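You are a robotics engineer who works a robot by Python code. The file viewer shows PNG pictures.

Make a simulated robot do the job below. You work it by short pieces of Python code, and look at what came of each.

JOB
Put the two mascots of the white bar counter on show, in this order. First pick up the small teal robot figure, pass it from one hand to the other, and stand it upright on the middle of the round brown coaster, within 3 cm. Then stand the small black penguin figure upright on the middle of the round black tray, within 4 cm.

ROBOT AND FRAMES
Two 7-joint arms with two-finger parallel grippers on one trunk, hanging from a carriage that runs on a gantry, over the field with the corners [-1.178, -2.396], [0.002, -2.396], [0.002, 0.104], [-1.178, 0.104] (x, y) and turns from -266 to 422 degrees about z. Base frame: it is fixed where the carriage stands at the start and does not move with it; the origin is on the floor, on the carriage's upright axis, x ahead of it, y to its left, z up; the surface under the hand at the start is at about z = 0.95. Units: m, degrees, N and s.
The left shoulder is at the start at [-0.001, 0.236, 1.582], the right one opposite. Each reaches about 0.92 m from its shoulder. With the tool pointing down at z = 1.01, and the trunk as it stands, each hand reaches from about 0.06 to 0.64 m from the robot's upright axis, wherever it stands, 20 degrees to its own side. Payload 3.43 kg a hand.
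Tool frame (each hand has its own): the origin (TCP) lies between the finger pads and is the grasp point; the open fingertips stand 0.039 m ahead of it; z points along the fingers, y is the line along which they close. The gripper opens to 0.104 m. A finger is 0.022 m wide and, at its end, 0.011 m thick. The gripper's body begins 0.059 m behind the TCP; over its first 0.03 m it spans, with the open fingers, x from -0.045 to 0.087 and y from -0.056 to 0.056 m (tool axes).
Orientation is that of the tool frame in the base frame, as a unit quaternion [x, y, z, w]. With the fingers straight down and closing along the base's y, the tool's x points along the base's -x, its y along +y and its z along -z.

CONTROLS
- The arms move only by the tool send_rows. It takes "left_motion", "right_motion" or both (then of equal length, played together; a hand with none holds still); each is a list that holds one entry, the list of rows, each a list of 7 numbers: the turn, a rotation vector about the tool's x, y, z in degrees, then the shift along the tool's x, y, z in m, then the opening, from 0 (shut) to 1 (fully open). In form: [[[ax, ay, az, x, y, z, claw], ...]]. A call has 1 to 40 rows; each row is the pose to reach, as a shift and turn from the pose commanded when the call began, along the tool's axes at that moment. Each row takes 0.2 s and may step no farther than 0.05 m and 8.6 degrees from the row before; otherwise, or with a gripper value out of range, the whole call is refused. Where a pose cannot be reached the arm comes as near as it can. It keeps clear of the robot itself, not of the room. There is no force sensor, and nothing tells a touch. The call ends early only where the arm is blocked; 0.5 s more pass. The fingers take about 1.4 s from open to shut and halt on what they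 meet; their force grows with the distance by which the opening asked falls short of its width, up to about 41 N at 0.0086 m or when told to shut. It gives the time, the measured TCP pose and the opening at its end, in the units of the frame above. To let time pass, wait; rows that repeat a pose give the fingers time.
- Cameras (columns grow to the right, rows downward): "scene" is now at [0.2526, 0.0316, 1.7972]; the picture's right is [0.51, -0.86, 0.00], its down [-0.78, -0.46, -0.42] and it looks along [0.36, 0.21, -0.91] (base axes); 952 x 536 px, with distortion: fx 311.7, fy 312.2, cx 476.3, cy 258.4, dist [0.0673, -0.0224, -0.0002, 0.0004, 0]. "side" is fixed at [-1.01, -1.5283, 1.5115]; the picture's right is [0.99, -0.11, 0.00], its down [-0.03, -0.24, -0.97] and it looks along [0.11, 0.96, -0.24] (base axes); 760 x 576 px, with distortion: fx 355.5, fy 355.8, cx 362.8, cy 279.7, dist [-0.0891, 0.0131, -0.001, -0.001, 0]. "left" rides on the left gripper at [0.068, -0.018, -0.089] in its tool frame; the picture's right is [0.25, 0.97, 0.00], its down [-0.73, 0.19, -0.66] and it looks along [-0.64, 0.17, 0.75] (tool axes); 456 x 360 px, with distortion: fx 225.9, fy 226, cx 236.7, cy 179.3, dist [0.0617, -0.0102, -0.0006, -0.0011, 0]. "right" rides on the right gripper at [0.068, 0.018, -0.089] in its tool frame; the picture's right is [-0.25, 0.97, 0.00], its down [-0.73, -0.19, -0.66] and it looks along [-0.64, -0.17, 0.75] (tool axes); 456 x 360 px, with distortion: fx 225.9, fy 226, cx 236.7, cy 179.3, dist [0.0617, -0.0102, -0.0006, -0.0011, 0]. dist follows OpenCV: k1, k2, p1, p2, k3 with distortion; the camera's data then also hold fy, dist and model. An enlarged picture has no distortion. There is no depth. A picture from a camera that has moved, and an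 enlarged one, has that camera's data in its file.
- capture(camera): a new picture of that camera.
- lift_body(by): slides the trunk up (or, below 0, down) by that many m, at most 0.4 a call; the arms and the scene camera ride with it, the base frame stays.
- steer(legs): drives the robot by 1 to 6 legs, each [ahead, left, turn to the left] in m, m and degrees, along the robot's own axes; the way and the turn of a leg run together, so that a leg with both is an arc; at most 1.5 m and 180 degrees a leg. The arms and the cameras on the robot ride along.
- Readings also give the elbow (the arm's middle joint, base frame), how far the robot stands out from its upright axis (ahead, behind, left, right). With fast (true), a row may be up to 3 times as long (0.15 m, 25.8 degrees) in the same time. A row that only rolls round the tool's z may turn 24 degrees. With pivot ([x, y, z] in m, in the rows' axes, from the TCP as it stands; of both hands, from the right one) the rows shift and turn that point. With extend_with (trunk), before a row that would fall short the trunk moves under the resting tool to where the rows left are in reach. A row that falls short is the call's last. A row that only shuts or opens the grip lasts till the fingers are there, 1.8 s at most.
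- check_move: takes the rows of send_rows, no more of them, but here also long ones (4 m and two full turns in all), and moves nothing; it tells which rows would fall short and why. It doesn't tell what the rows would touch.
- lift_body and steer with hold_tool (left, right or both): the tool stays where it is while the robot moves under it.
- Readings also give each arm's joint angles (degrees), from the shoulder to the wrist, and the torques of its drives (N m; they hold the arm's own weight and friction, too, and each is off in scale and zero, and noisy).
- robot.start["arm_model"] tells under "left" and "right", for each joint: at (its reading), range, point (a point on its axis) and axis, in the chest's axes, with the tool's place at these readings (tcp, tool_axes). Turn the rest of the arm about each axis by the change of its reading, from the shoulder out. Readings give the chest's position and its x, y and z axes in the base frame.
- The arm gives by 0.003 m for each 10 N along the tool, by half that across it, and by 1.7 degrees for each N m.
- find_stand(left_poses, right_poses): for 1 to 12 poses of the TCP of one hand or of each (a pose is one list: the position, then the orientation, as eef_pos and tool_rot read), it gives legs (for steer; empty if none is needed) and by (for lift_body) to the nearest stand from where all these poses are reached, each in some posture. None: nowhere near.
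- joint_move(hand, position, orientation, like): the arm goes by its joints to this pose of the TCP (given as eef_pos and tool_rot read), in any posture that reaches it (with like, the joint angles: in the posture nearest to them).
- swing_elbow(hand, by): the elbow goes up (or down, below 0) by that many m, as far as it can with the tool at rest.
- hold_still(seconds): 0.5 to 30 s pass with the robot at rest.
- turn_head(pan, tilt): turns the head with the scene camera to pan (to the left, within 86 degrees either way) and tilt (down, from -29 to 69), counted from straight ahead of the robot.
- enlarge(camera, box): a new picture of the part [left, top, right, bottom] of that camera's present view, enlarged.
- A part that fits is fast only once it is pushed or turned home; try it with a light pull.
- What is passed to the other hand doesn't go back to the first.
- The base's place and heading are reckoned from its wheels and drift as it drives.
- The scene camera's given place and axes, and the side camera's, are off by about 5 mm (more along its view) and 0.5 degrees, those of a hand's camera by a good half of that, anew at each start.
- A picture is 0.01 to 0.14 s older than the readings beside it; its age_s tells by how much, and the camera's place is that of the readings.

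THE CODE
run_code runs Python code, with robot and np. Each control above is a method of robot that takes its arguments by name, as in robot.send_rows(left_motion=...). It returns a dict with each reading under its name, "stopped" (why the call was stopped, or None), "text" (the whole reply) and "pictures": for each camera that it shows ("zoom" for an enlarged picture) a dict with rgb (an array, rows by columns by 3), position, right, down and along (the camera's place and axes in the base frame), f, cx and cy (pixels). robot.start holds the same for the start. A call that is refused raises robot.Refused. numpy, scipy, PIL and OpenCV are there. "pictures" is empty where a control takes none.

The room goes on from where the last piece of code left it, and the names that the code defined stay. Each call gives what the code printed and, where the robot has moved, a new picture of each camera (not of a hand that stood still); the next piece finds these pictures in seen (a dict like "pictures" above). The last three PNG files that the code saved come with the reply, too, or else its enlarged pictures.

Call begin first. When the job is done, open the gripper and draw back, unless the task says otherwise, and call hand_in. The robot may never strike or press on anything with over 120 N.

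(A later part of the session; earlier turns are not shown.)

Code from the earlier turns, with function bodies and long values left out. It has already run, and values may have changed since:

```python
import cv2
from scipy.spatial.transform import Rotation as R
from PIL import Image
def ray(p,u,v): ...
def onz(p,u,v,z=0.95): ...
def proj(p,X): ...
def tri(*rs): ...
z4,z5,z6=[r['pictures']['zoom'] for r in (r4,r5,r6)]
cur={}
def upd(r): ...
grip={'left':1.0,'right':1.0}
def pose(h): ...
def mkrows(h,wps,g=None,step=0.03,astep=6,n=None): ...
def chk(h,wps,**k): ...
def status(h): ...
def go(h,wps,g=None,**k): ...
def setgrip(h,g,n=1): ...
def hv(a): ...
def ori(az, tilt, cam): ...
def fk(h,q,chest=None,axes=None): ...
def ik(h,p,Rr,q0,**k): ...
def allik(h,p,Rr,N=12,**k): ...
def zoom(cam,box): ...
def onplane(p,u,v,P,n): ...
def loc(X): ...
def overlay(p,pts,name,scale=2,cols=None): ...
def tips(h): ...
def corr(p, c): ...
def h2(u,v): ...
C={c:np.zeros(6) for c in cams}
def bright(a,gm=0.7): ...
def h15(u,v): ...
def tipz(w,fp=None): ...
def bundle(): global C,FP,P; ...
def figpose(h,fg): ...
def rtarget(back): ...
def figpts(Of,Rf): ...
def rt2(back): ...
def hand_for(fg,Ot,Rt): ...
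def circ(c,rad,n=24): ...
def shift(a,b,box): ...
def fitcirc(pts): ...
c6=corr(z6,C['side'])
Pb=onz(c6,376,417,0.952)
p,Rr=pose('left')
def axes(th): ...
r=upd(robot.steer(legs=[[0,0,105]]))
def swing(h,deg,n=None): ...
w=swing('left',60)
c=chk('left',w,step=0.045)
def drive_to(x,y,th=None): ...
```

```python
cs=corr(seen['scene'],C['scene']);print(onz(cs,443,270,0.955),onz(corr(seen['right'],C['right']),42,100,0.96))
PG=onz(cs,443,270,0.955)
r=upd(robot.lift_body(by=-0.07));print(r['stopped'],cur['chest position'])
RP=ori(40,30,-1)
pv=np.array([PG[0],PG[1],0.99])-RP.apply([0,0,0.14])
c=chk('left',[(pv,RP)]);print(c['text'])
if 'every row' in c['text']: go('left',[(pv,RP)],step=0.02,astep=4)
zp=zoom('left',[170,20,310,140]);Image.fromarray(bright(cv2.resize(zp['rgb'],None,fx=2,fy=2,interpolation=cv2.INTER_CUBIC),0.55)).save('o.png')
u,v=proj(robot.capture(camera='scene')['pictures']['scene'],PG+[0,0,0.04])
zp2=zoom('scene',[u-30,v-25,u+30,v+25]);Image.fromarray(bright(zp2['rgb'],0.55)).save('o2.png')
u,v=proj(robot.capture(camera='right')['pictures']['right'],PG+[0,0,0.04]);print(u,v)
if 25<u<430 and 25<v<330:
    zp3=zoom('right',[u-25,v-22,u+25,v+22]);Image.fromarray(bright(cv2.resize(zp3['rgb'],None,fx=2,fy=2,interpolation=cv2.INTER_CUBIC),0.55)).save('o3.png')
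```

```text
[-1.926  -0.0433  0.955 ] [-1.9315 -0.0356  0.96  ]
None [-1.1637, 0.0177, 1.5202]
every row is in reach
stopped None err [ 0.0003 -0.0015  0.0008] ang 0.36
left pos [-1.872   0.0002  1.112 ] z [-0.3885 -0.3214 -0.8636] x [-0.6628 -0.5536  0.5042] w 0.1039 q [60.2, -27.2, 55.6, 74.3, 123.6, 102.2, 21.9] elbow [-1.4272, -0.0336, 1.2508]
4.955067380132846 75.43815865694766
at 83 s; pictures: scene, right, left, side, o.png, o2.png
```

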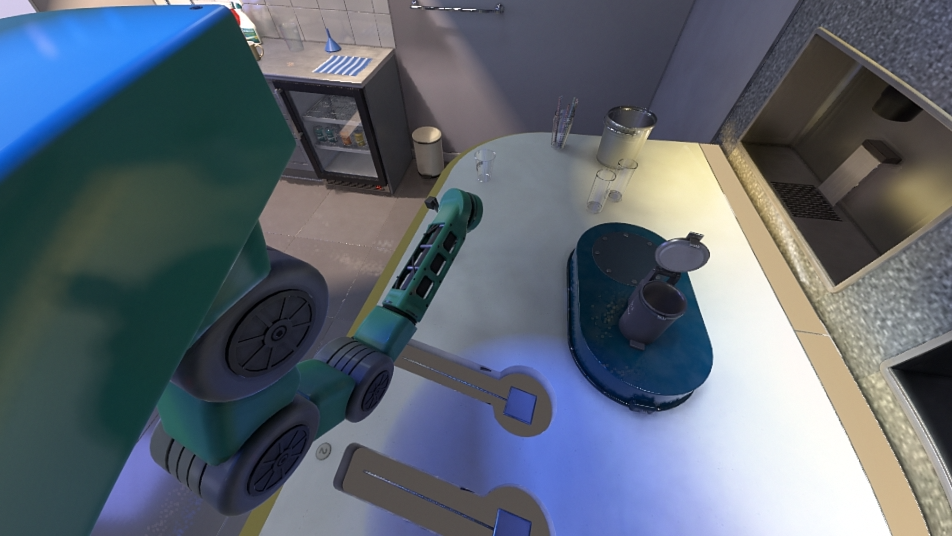

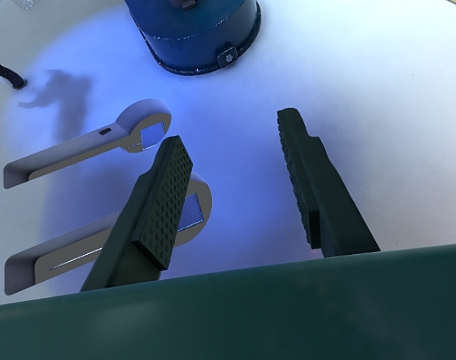

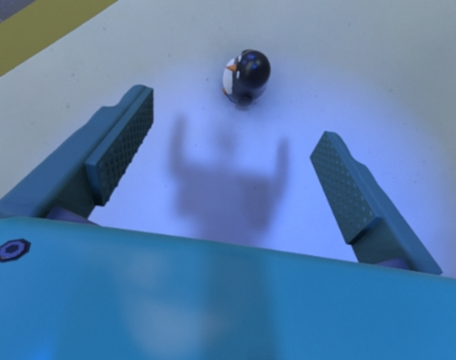

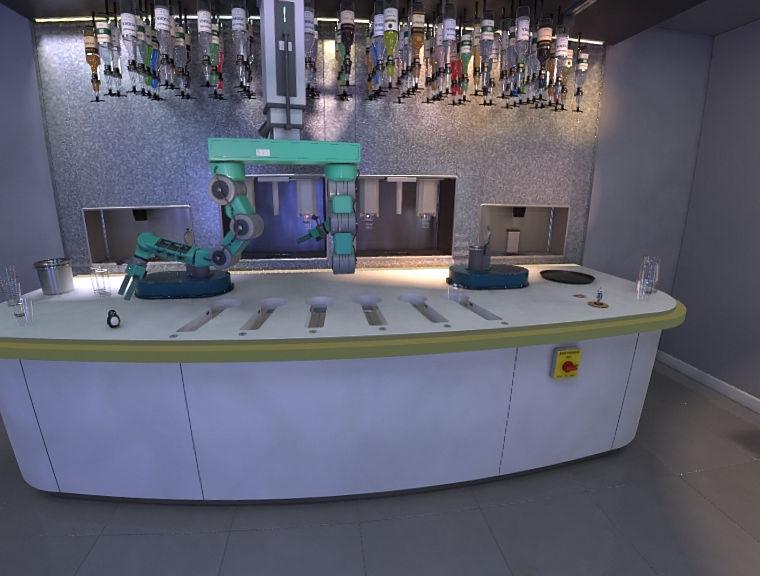

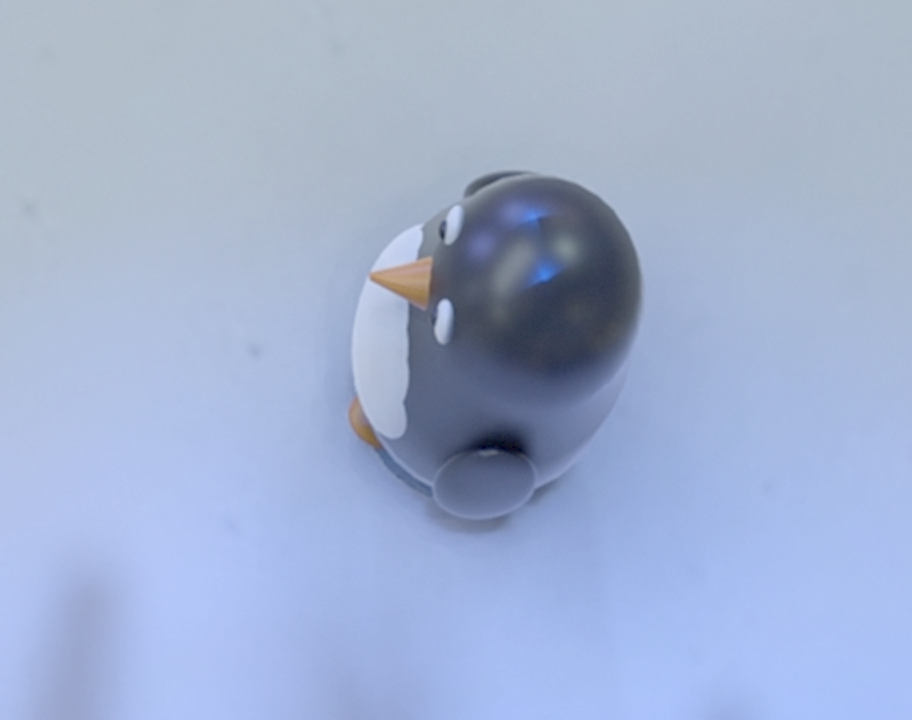

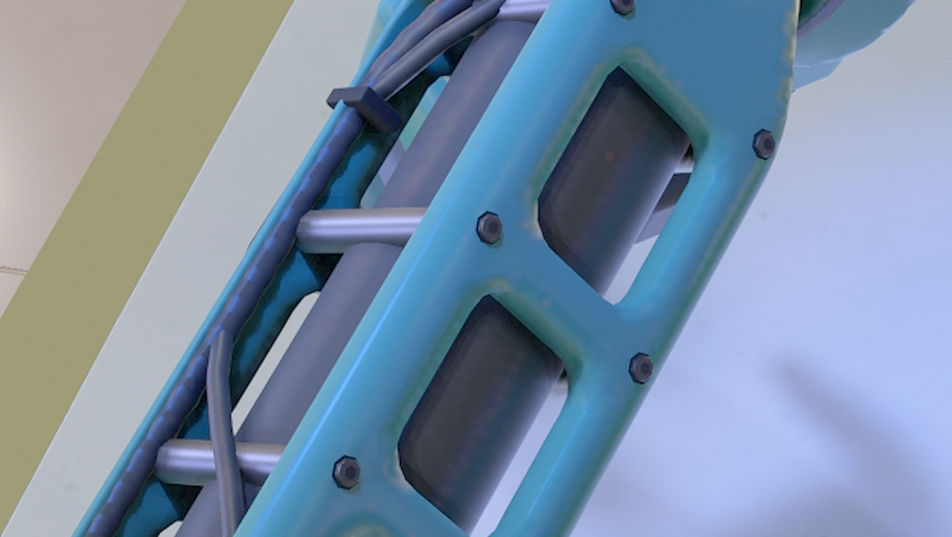

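```python
cp=corr(zp,C['left'])
hc=onz(cp,*h2(538,282),1.015);bk=onz(cp,*h2(371,276),1.012);print('head',hc,'beak',bk,np.degrees(np.arctan2(*(bk-hc)[[1,0]])))
e1=onz(cp,*h2(452,225),1.02);e2=onz(cp,*h2(443,321),1.02);print('eyes az',np.degrees(np.arctan2(*(e2-e1)[[1,0]])))
b1=onz(cp,*h2(352,345),0.98);b2=onz(cp,*h2(628,375),0.98);print('body',(b1+b2)/2,np.linalg.norm(b1-b2))
print('flipper',onz(cp,*h2(485,483),0.985))
RP2=ori(45,55,-1)
pv2=np.array([hc[0],hc[1],0.99])-RP2.apply([0,0,0.13])
c=chk('left',[(pv2,RP2)]);print(c['text'])
if 'every row' in c['text']: go('left',[(pv2,RP2)],step=0.02,astep=4)
zq=zoom('left',[170,10,310,130]);Image.fromarray(bright(cv2.resize(zq['rgb'],None,fx=2,fy=2,interpolation=cv2.INTER_CUBIC),0.55)).save('o.png')
```

```text
head [-1.935  -0.0416  1.015 ] beak [-1.9168 -0.0566  1.012 ] -39.53530653893643
eyes az 46.64962546625284
body [-1.9324 -0.0394  0.98  ] 0.04684983250591898
flipper [-1.9186 -0.0245  0.985 ]
every row is in reach
stopped None err [-0.      0.001  -0.0013] ang 0.5
left pos [-1.8597  0.0347  1.0633] z [-0.5723 -0.5835 -0.5762] x [-0.4062 -0.4086  0.8173] w 0.1039 q [45.7, -24.3, 44.0, 69.3, 98.3, 92.8, 54.4] elbow [-1.4109, -0.0281, 1.2307]
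at 85 s; pictures: scene, left, side, o.png
```

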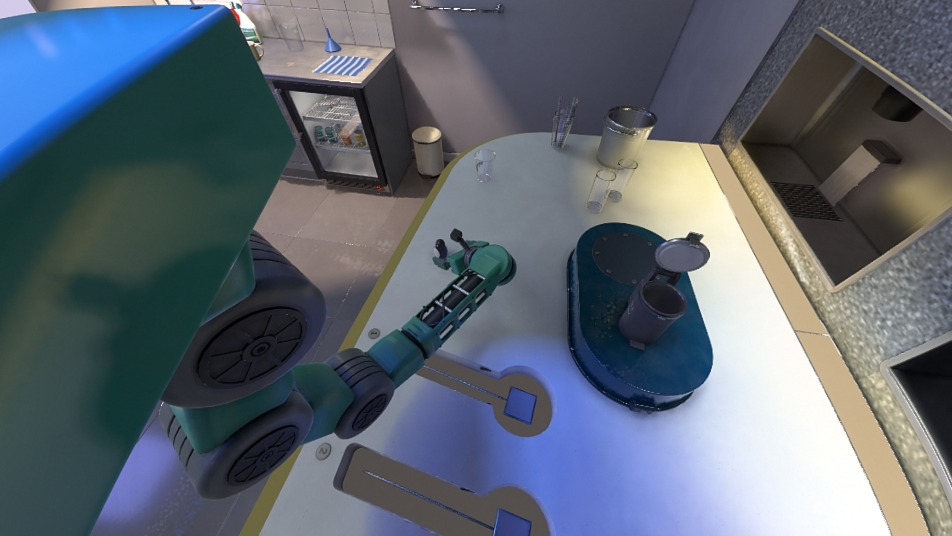

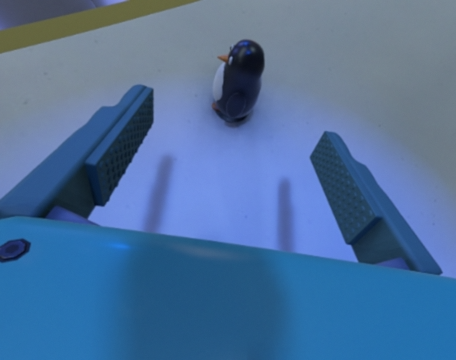

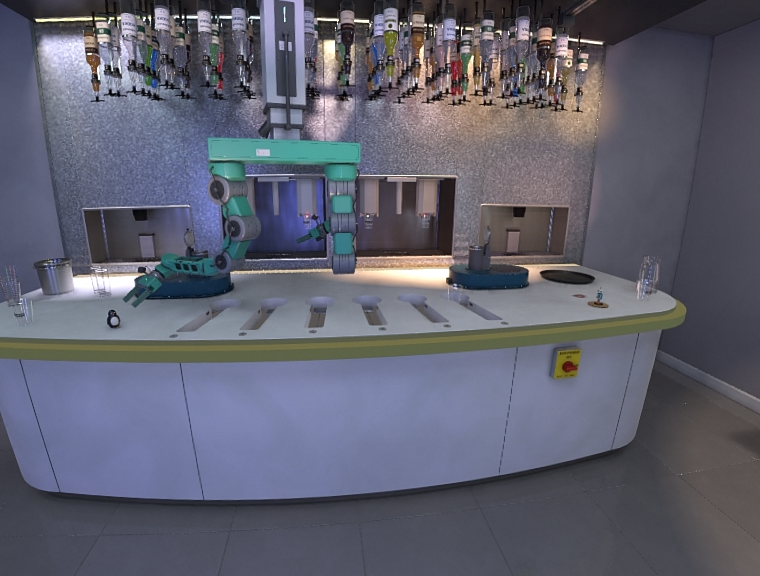

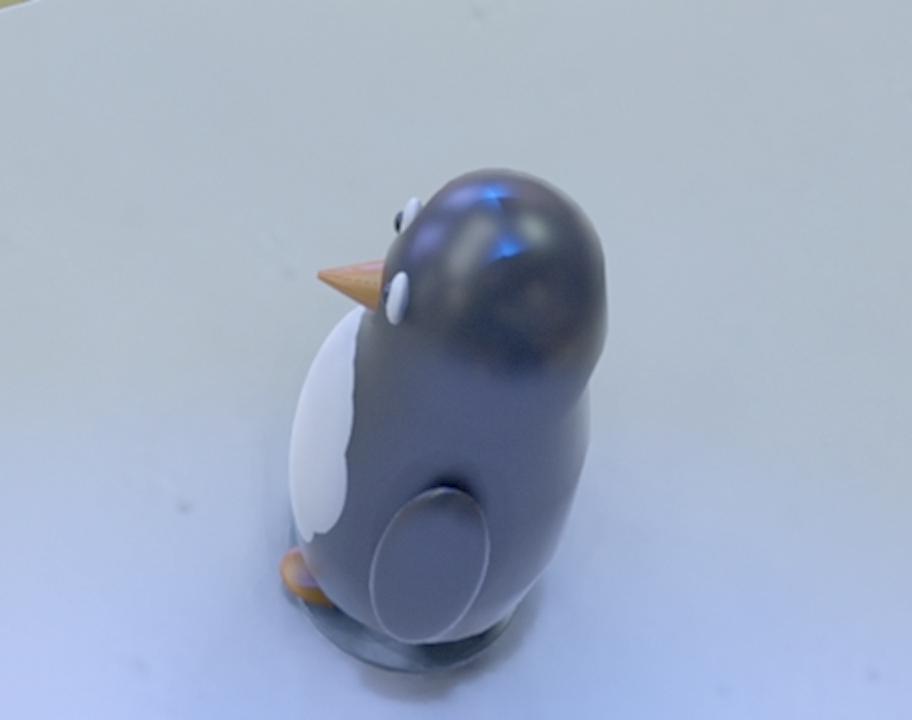

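```python
cq=corr(zq,C['left'])
bk,e=tri(ray(cp,*h2(371,276)),ray(cq,*h2(318,275)));print('beak',bk,e)
ey,e=tri(ray(cp,*h2(443,321)),ray(cq,*h2(397,297)));print('eye near',ey,e)
ey2,e=tri(ray(cp,*h2(452,225)),ray(cq,*h2(411,220)));print('eye far',ey2,e)
hc,e=tri(ray(cp,*h2(538,280)),ray(cq,*h2(496,281)));print('head',hc,e)
fl,e=tri(ray(cp,*h2(485,483)),ray(cq,*h2(430,563)));print('flipper',fl,e)
print('facing',np.degrees(np.arctan2(*(bk-hc)[[1,0]])),'flip az',np.degrees(np.arctan2(*(fl-hc)[[1,0]])))
s2=hv(47);f2=hv(-43)
for uv in [(289,470),(300,390),(330,335),(310,560),(589,420),(575,510),(550,570),(607,300),(497,169)]:
    X=onplane(cq,*h2(*uv),hc,s2);print(uv,round((X-hc)@f2,4),round(X[2],4))
print('base rim',fitcirc([onz(cq,*h2(*uv),0.952) for uv in [(298,600),(330,645),(380,668),(420,673),(470,660),(510,622),(289,530)]]))
# side-view profile
for uv in [(335,180),(360,247),(376,417),(285,235),(403,220),(287,360),(450,340),(276,337),(441,297)]:
    X=onplane(c6,*uv,Pb,hv(-58));print(uv,round((X-Pb)@hv(32),4),round(X[2],4))
```

```text
beak [-1.9167 -0.0565  1.0125] [np.float64(4.253697492029215e-05), np.float64(4.253697492022082e-05)]
eye near [-1.9199 -0.045   1.0194] [np.float64(0.00020179079385595274), np.float64(0.00020179079385657453)]
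eye far [-1.9286 -0.054   1.0189] [np.float64(0.0003187839084851907), np.float64(0.00031878390848517896)]
head [-1.9342 -0.0415  1.0183] [np.float64(7.016331930882726e-05), np.float64(7.016331930913382e-05)]
flipper [-1.9184 -0.0244  0.9868] [np.float64(0.00020897868624621487), np.float64(0.00020897868624571972)]
facing -40.76241458658378 flip az 47.3318426464495
(289, 470) 0.0223 0.9675
(300, 390) 0.0227 0.9876
(330, 335) 0.0199 1.0008
(310, 560) 0.0159 0.9423
(589, 420) -0.02 0.9964
(575, 510) -0.0246 0.9744
(550, 570) -0.0257 0.956
(607, 300) -0.0149 1.02
(497, 169) 0.0041 1.0355
base rim (array([-1.9326, -0.0394]), np.float64(0.021), np.float64(0.0004))
(335, 180) 0.001 1.0335
(360, 247) 0.0042 1.0099
(376, 417) 0.0 0.952
(285, 235) -0.0143 1.0181
(403, 220) 0.0166 1.0164
(287, 360) -0.0199 0.9767
(450, 340) 0.023 0.9733
(276, 337) -0.0216 0.985
(441, 297) 0.0227 0.9884
at 85 s; pictures: none, as the robot has not moved
```

```python
PA=np.array([-1.9333,-0.0403,0.982]);RG=ori(47,50,-1)
Gp=PA-RG.apply([0,0,0.012])
w=[(Gp-RG.apply([0,0,0.07]),RG),(Gp,RG)]
print(chk('left',w,g=0.76)['text'])
go('left',w[:1],g=0.76,step=0.015)
go('left',w[1:],step=0.01)
p,Rr=pose('left');print('body in tool',Rr.inv().apply(PA-p))
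zq2=zoom('left',[155,60,335,220]);overlay(corr(zq2,C['left']),[bk,ey,fl]+circ(PA,0.0235),'o.png')
zs10=zoom('side',[95,295,145,338]);Image.fromarray(bright(zs10['rgb'])).save('o2.png')
```

```text
every row is in reach
stopped None err [0.0001 0.001  0.0014] ang 0.19
left pos [-1.8904  0.0066  1.0361] z [-0.5235 -0.5601 -0.6421] x [-0.4402 -0.4675  0.7666] w 0.0788 q [52.4, -18.3, 41.2, 64.0, 105.8, 86.7, 54.0] elbow [-1.4314, -0.02, 1.2279]
stopped None err [ 0.0002 -0.001  -0.0007] ang 0.3
left pos [-1.9268 -0.0346  0.989 ] z [-0.5251 -0.5582 -0.6424] x [-0.4411 -0.4671  0.7664] w 0.0788 q [59.1, -9.1, 34.1, 55.1, 109.0, 74.7, 59.3] elbow [-1.4605, -0.0168, 1.2297]
body in tool [0.0002 0.0008 0.0111]
at 88 s; pictures: scene, left, side, o.png, o2.png
```

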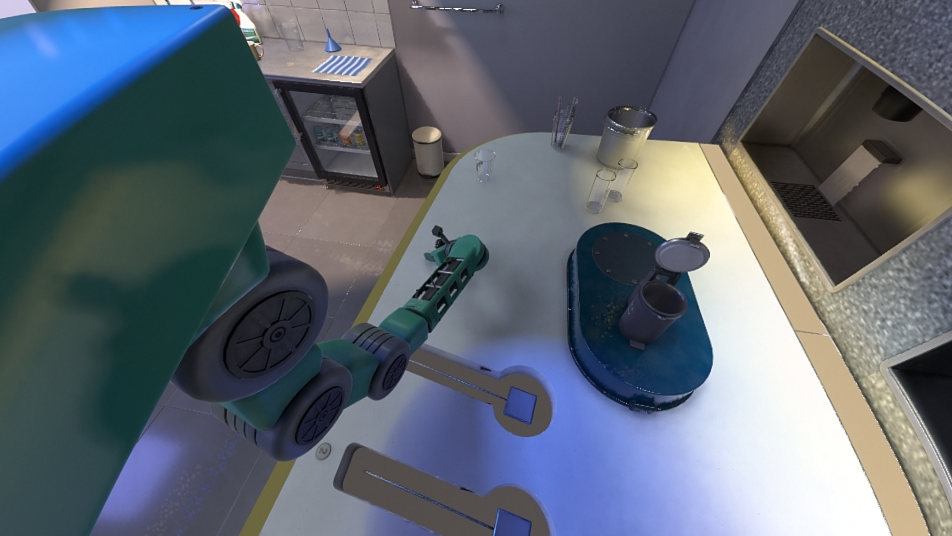

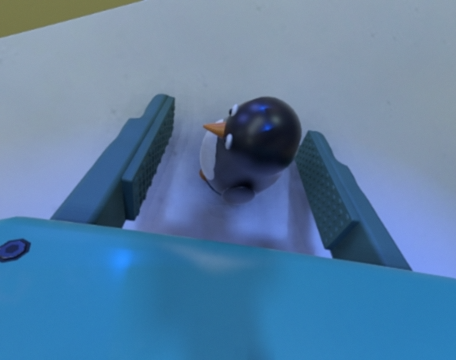

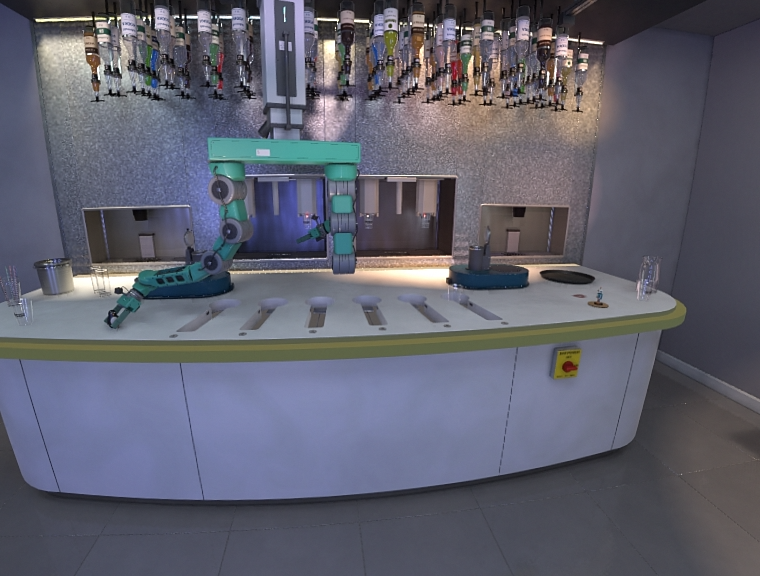

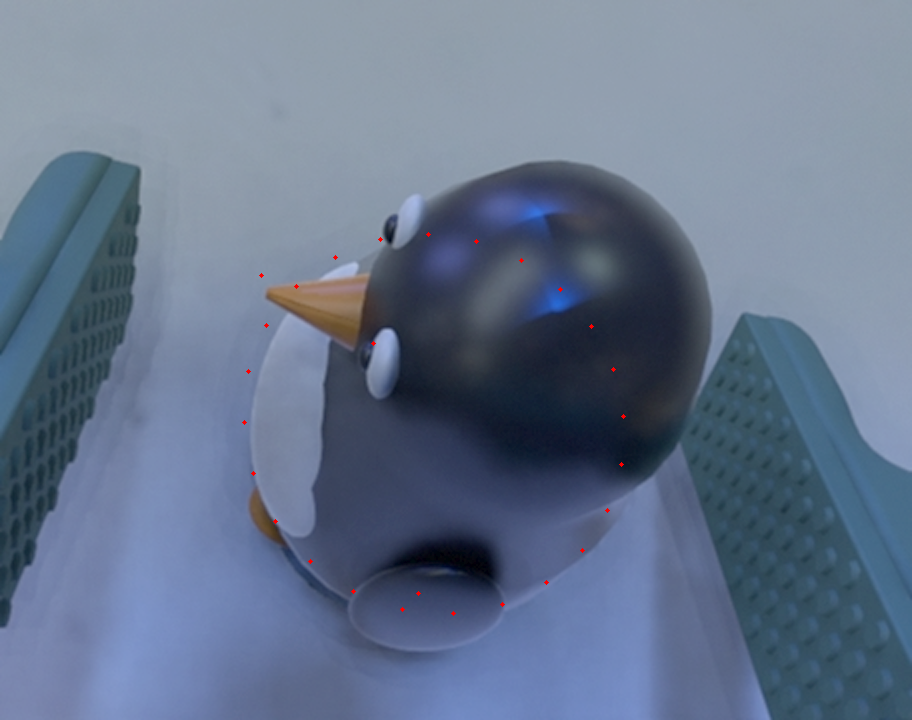

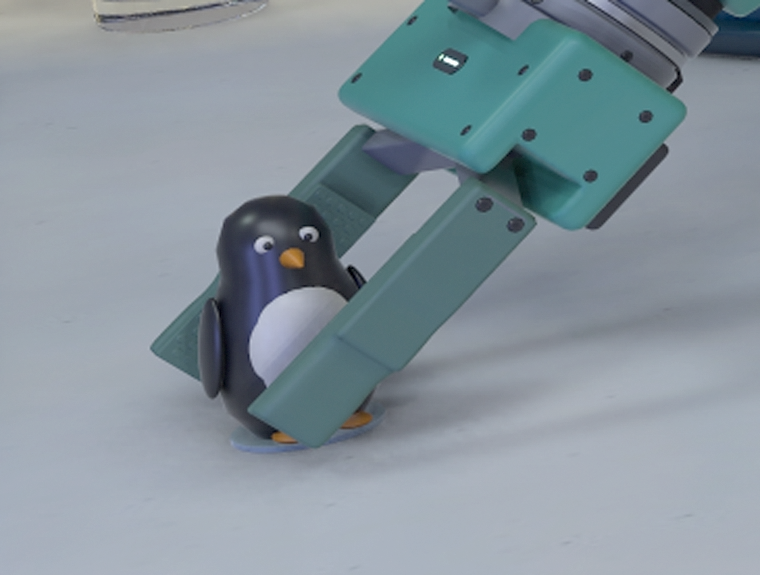

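```python
dy=0.0012
r=upd(robot.send_rows(left_motion=[[[0,0,0,0,dy,0,g_] for g_ in (0.76,0.56,0.48,0.42,0.36,0.36)]]));grip['left']=0.36
status('left');tq0=cur['left_joint torques'];print(tq0)
zq3=zoom('left',[155,60,335,220]);overlay(corr(zq3,C['left']),[bk,ey,fl],'o.png')
zs11=zoom('side',[95,295,145,338]);Image.fromarray(bright(zs11['rgb'])).save('o2.png')
```

```text
left pos [-1.928  -0.0343  0.9905] z [-0.5244 -0.5586 -0.6427] x [-0.44   -0.4684  0.7661] w 0.0459 q [59.1, -8.7, 34.0, 54.8, 109.0, 74.7, 59.4] elbow [-1.466, -0.0176, 1.2297]
[1.13, 14.61, 21.88, 11.66, -0.72, -0.44, -0.07]
at 91 s; pictures: scene, left, side, o.png, o2.png
```

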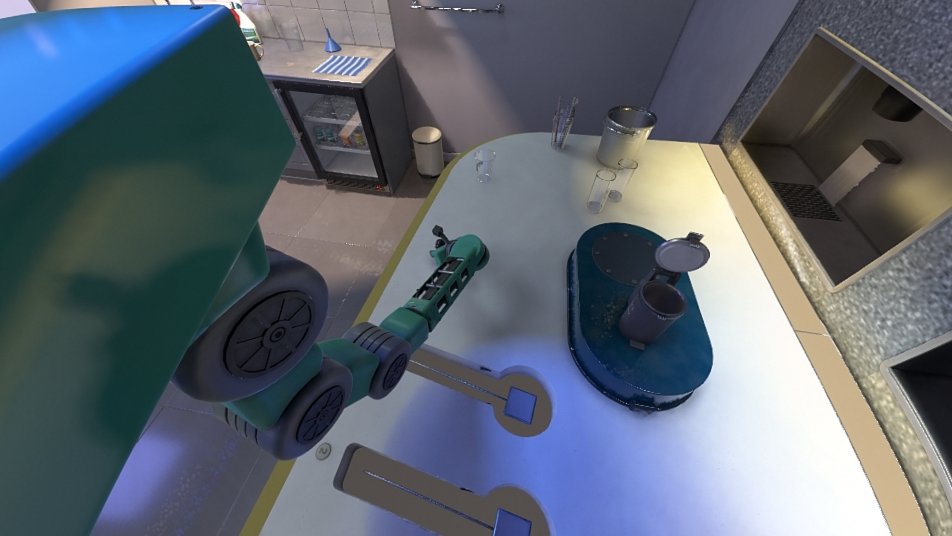

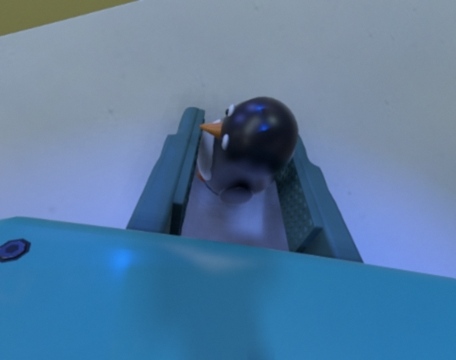

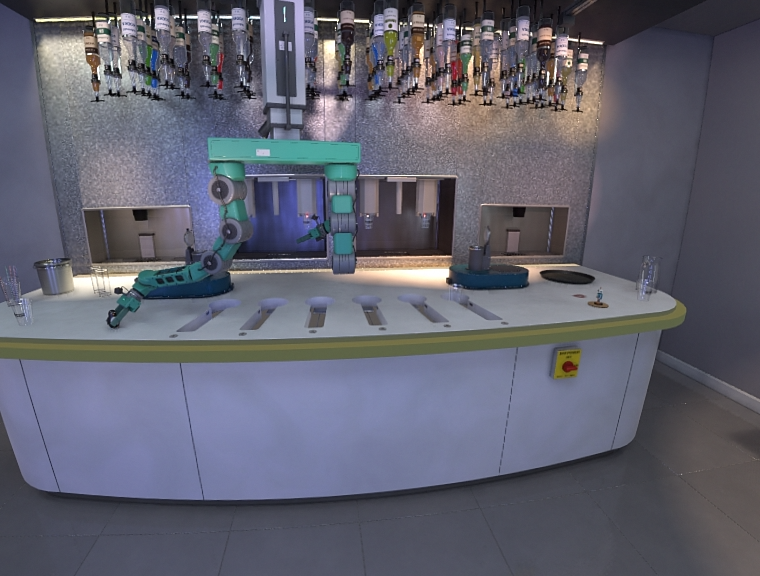

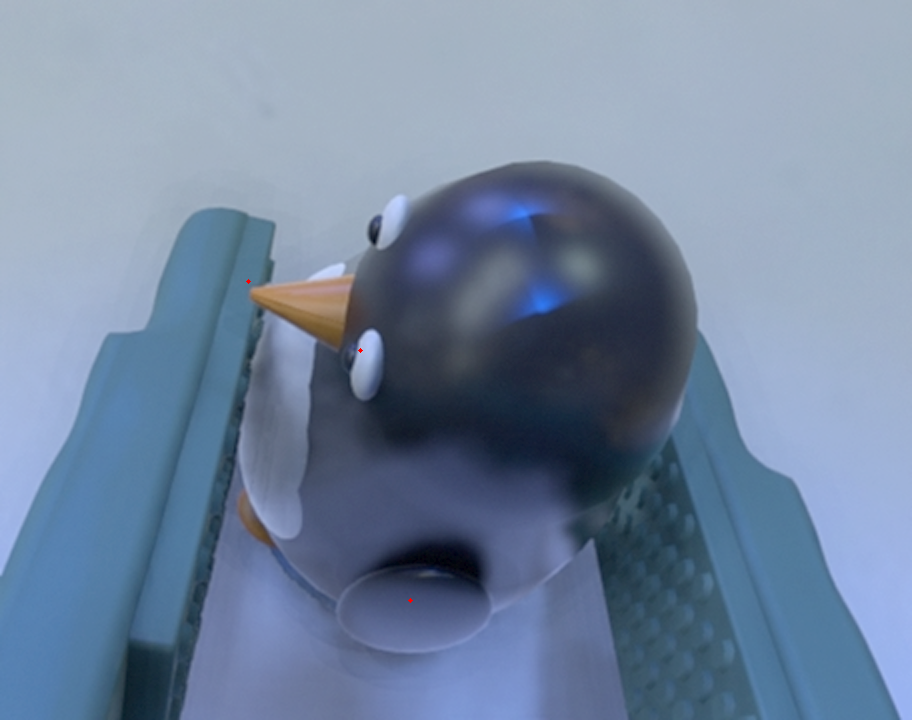

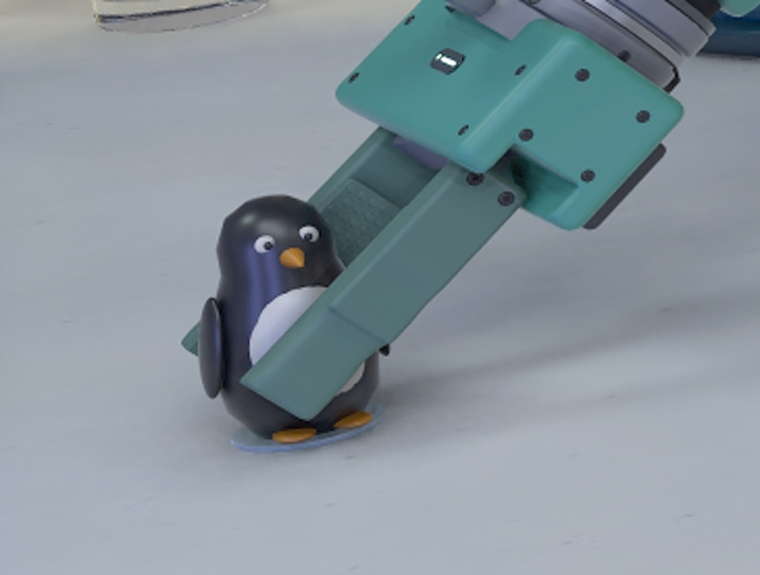

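```python
p,Rr=pose('left');Op=np.array([PA[0],PA[1],0.950]);RPf=R.from_euler('z',47,degrees=True)
penL=(Rr.inv().apply(Op-p),Rr.inv()*RPf)
go('left',[(p+[0,0,0.04],None)],step=0.008)
upd(robot.hold_still(seconds=1.0))
zq4=zoom('left',[155,60,335,220]);Image.fromarray(bright(np.hstack([zq3['rgb'],zq4['rgb']]))).save('o.png')
zs12=zoom('side',[95,288,145,331]);Image.fromarray(bright(zs12['rgb'])).save('o2.png')
print(cur['left_width'],cur['left_joint torques'])
```

```text
stopped None err [ 0.0006  0.0007 -0.0029] ang None
left pos [-1.9274 -0.0336  1.0276] z [-0.5244 -0.5586 -0.6427] x [-0.44   -0.4684  0.7661] w 0.0382 q [59.1, -12.6, 38.4, 59.9, 109.5, 79.1, 53.1] elbow [-1.4573, -0.0205, 1.2317]
0.0382 [1.05, 13.57, 21.96, 11.61, -0.66, -0.53, -0.07]
at 93 s; pictures: scene, left, side, o.png, o2.png
```

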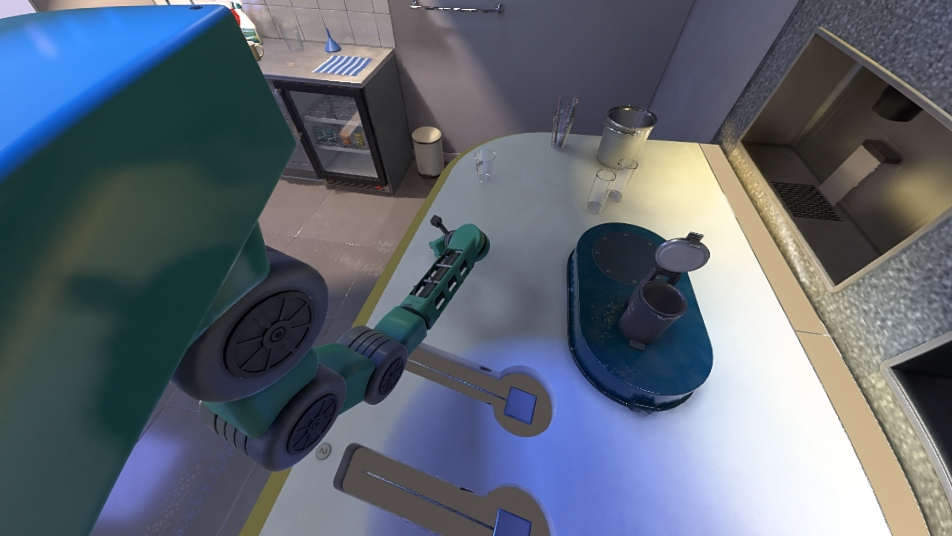

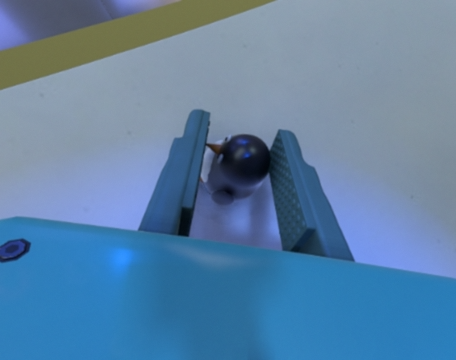

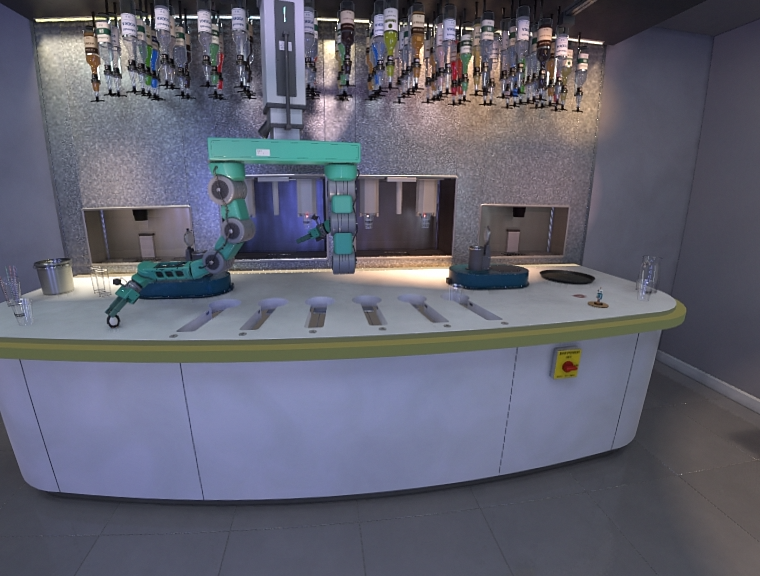

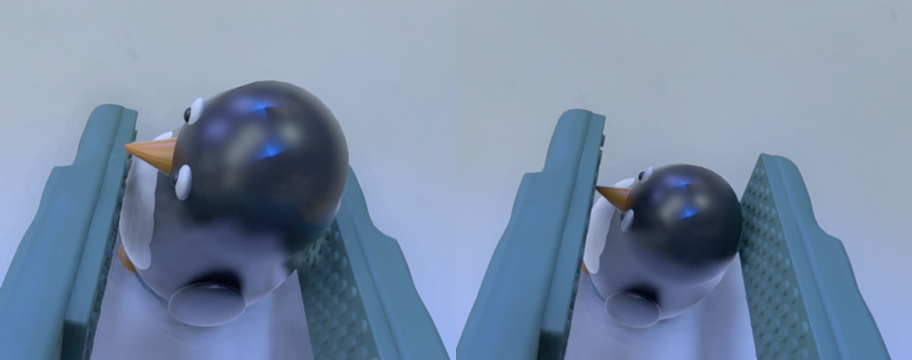

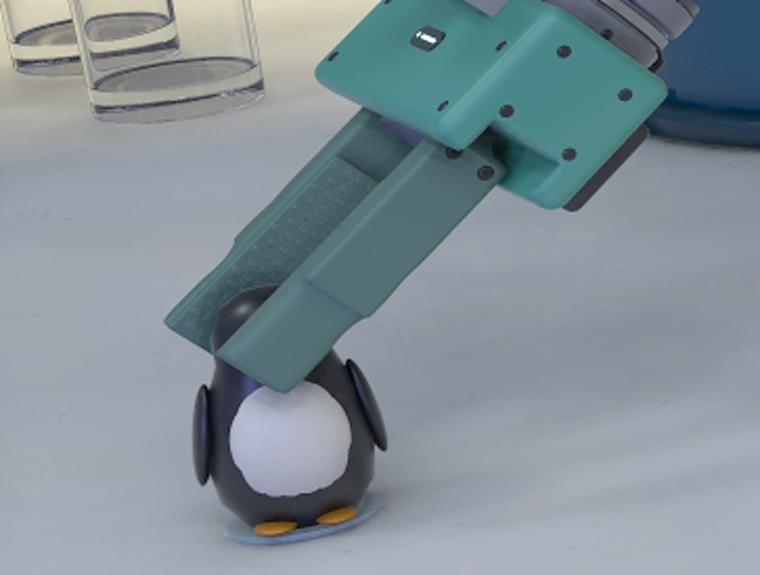

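```python
setgrip('left',0.8,n=2)
p,Rr=pose('left')
go('left',[(p-Rr.apply([0,0,0.06]),None)],step=0.015)
z6b=zoom('side',[95,300,135,335])
print('shift vs start',shift(z6,z6b,(270,180,460,440)))
zb1=zoom('side',[104,318,126,334]);Image.fromarray(bright(zb1['rgb'])).save('o2.png')
RP3=ori(47,72,-1)
pv3=np.array([PA[0],PA[1],0.995])-RP3.apply([0,0,0.11])
c=chk('left',[(pv3,RP3)]);print(c['text'],pv3)
print([ (q.round(),fk('left',q)[2][3:]) for q in allik('left',pv3,RP3,1)])
Image.fromarray(bright(np.hstack([z6['rgb'][150:470,220:520],z6b['rgb'][150:470,220:520]]))).resize((1200,640),Image.BICUBIC).save('o.png')
```

```text
stopped None
left pos [-1.9273 -0.0336  1.0274] z [-0.5237 -0.5595 -0.6423] x [-0.4381 -0.4698  0.7664] w 0.0828 q [59.1, -12.6, 38.4, 59.9, 109.5, 79.1, 53.2] elbow [-1.4573, -0.0205, 1.2317]
stopped None err [-0.0002 -0.0022  0.0033] ang None
left pos [-1.8961 -0.0022  1.0692] z [-0.5266 -0.558  -0.6414] x [-0.4378 -0.4687  0.7672] w 0.0828 q [53.6, -19.8, 43.7, 67.4, 106.1, 89.0, 48.9] elbow [-1.4346, -0.027, 1.2353]
shift vs start (-6, -1, 0.84)
every row is in reach [-1.862   0.0362  1.029 ]
[(array([ 41., -15.,  33.,  58.,  78.,  93.,  73.]), array([[-1.4282, -0.0158,  1.2217],
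       [-1.5175,  0.0451,  1.1564],
       [-1.7228,  0.1854,  1.0952],
       [-1.7682,  0.1367,  1.0736]]))]
at 96 s; pictures: scene, left, side, o2.png, o.png
```

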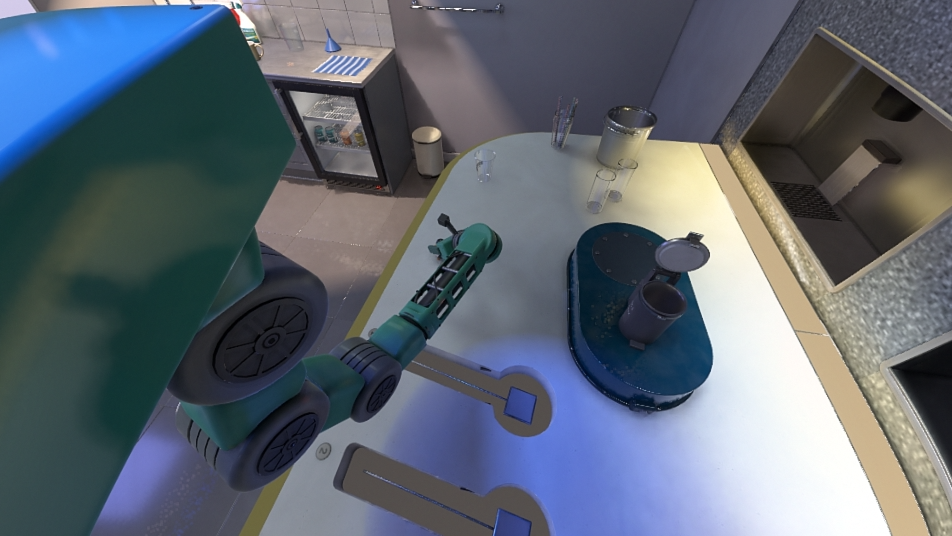

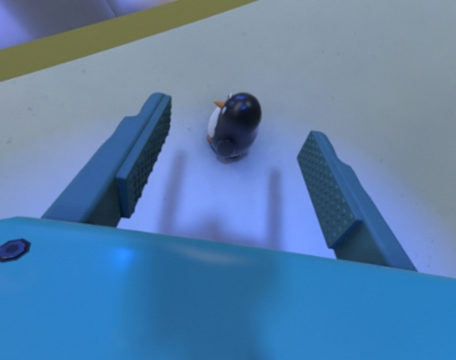

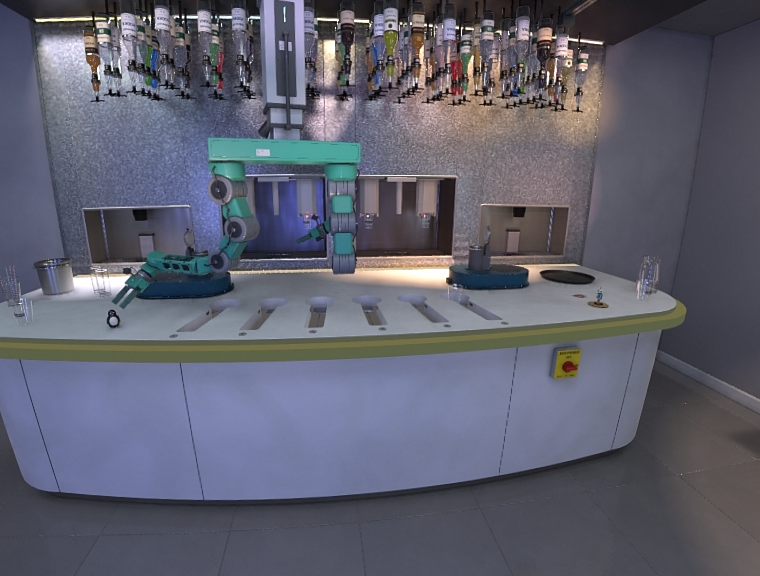

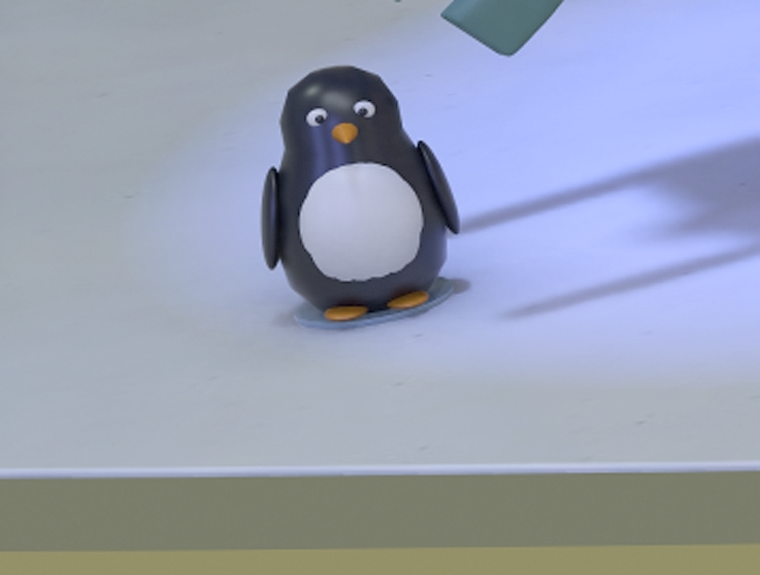

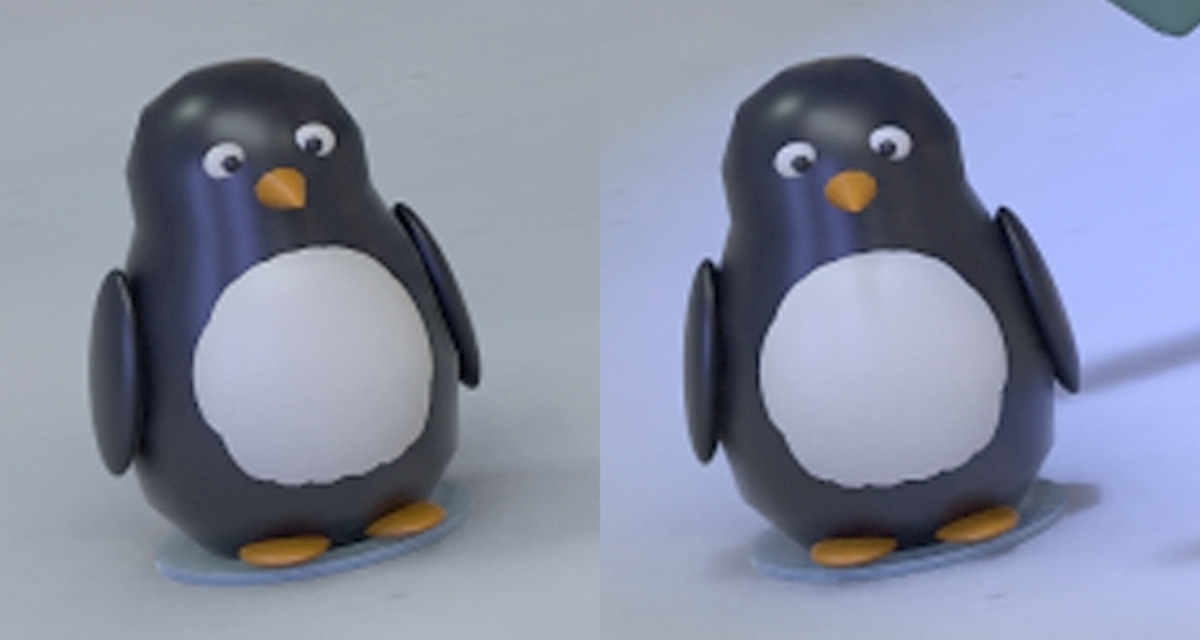

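```python
za=zoom('left',[175,75,295,180]);Image.fromarray(bright(cv2.resize(za['rgb'],None,fx=2,fy=2,interpolation=cv2.INTER_CUBIC),0.55)).save('o.png')
go('left',[(pv3,RP3)],step=0.015,astep=3)
zc=zoom('left',[170,40,310,170]);Image.fromarray(bright(cv2.resize(zc['rgb'],None,fx=2,fy=2,interpolation=cv2.INTER_CUBIC),0.55)).save('o2.png')
```

```text
stopped None err [-0.0004  0.0007 -0.0017] ang 0.28
left pos [-1.8624  0.0369  1.0273] z [-0.6471 -0.6955 -0.3123] x [-0.2154 -0.2263  0.95  ] w 0.0828 q [41.3, -14.7, 32.9, 58.0, 78.2, 92.8, 72.8] elbow [-1.4262, -0.0174, 1.2228]
at 98 s; pictures: scene, left, side, o.png, o2.png
```

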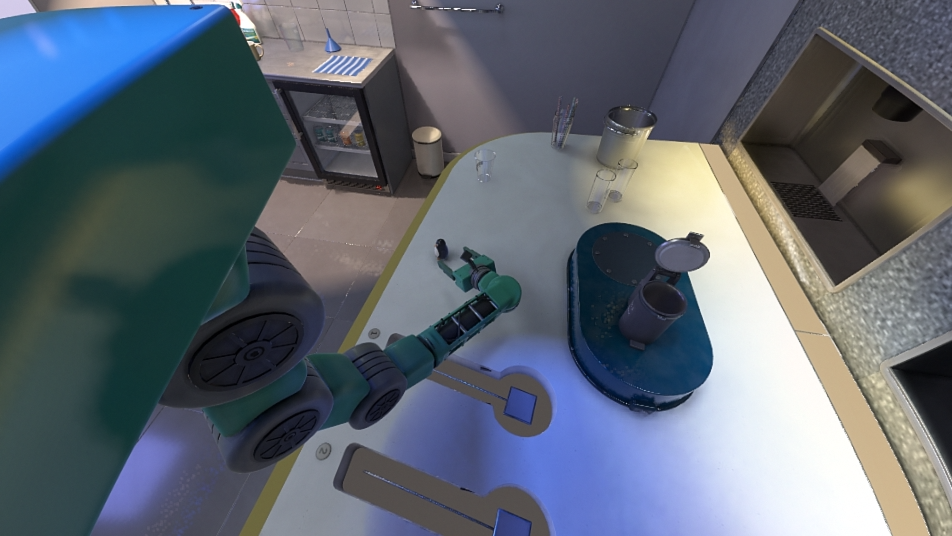

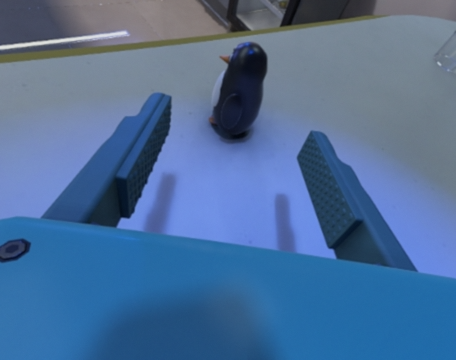

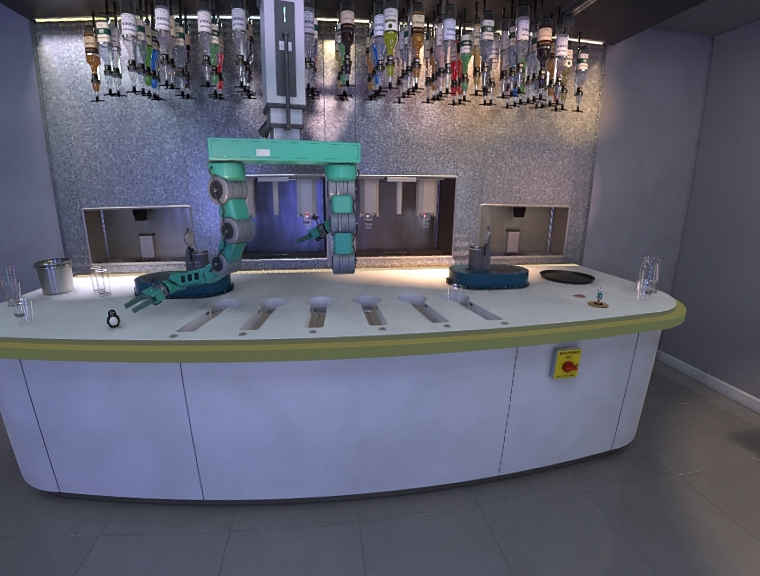

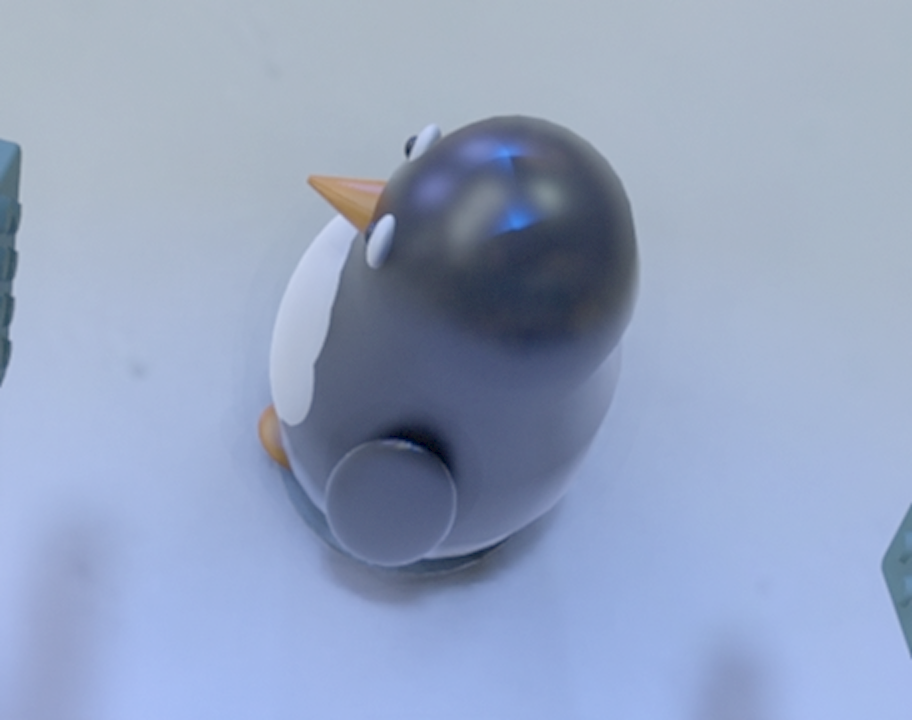

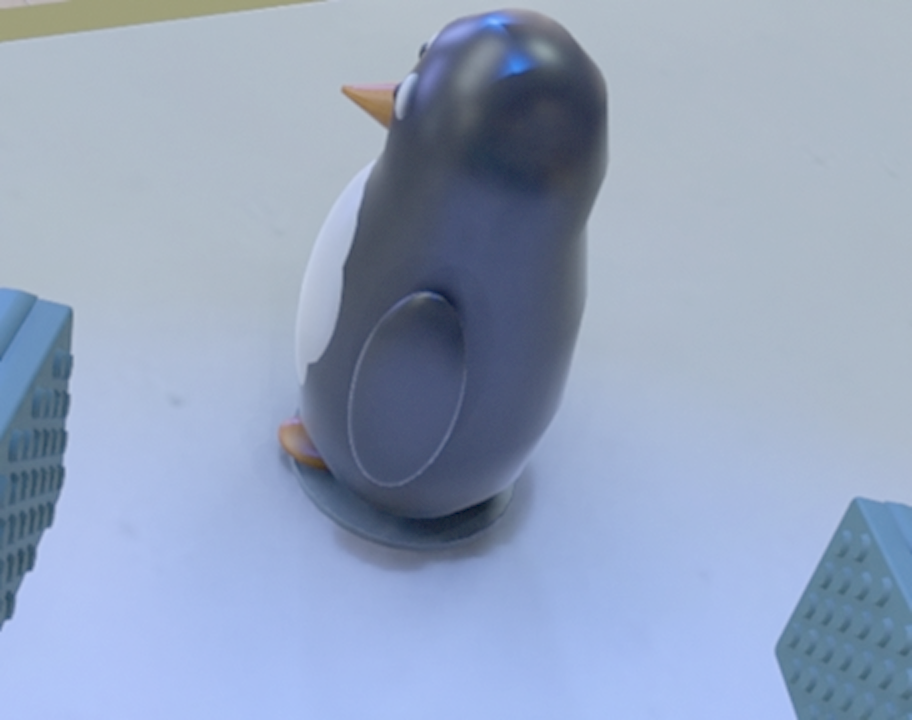

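```python
ca=corr(za,C['left']);cc=corr(zc,C['left'])
bk,e=tri(ray(ca,*h2(308,178)),ray(cc,*h2(342,89)));print('beak',bk,e)
fl,e=tri(ray(ca,*h2(391,502)),ray(cc,*h2(407,388)));print('flipper',fl,e)
hc,e=tri(ray(ca,*h2(510,240)),ray(cc,*h2(503,113)));print('head',hc,e)
bc=fitcirc([onz(cc,*h2(*uv),0.951) for uv in [(293,465),(310,500),(350,532),(420,550),(470,539),(505,512),(514,490)]]);print('base',bc)
print('facing',np.degrees(np.arctan2(*(bk-hc)[[1,0]])),'flip az',np.degrees(np.arctan2(*(fl-hc)[[1,0]])))
azp=38
PA=np.array([(hc[0]+bc[0][0])/2,(hc[1]+bc[0][1])/2,0.977]);print(PA)
RG=ori(azp,55,-1);Gp=PA-RG.apply([0,0,0.012])
w=[(Gp-RG.apply([0,0,0.07]),RG),(Gp,RG)]
c=chk('left',w,g=0.7);print(c['text'])
if 'every row' in c['text']:
    go('left',w[:1],g=0.7,step=0.015,astep=3)
    go('left',w[1:],step=0.01)
p,Rr=pose('left');print('body in tool',Rr.inv().apply(PA-p));print(cur['left_joint torques'])
zq2=zoom('left',[155,60,335,220]);overlay(corr(zq2,C['left']),[bk,fl]+circ(PA,0.0235),'o.png')
zs10=zoom('side',[95,295,145,338]);Image.fromarray(bright(zs10['rgb'])).save('o2.png')
```

```text
beak [-1.9213 -0.0574  1.013 ] [np.float64(0.00032126798676493753), np.float64(0.0003212679867648947)]
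flipper [-1.9161 -0.0256  0.9866] [np.float64(0.0002595568178843898), np.float64(0.0002595568178843122)]
head [-1.9348 -0.0388  1.0187] [np.float64(0.00010903013477561029), np.float64(0.0001090301347759529)]
base (array([-1.9343, -0.0371]), np.float64(0.0211), np.float64(0.0004))
facing -53.9226011882066 flip az 35.1458809456346
[-1.9346 -0.038   0.977 ]
every row is in reach
stopped None err [-0.0006  0.0019  0.0012] ang 0.23
left pos [-1.8822  0.0053  1.0252] z [-0.6459 -0.5066 -0.5711] x [-0.4487 -0.3534  0.8209] w 0.0728 q [52.1, -23.9, 39.2, 68.5, 105.1, 74.7, 57.5] elbow [-1.401, -0.0331, 1.2232]
stopped None err [-0.0001 -0.0015 -0.0008] ang 0.23
left pos [-1.9269 -0.0334  0.9831] z [-0.6459 -0.5066 -0.5711] x [-0.4487 -0.3534  0.8209] w 0.0728 q [59.4, -13.1, 32.7, 58.1, 107.1, 63.4, 62.3] elbow [-1.4433, -0.0239, 1.2221]
body in tool [0.     0.0012 0.0108]
[0.49, 13.02, 20.75, 11.38, -0.74, -0.33, -0.01]
at 102 s; pictures: scene, left, side, o.png, o2.png
```

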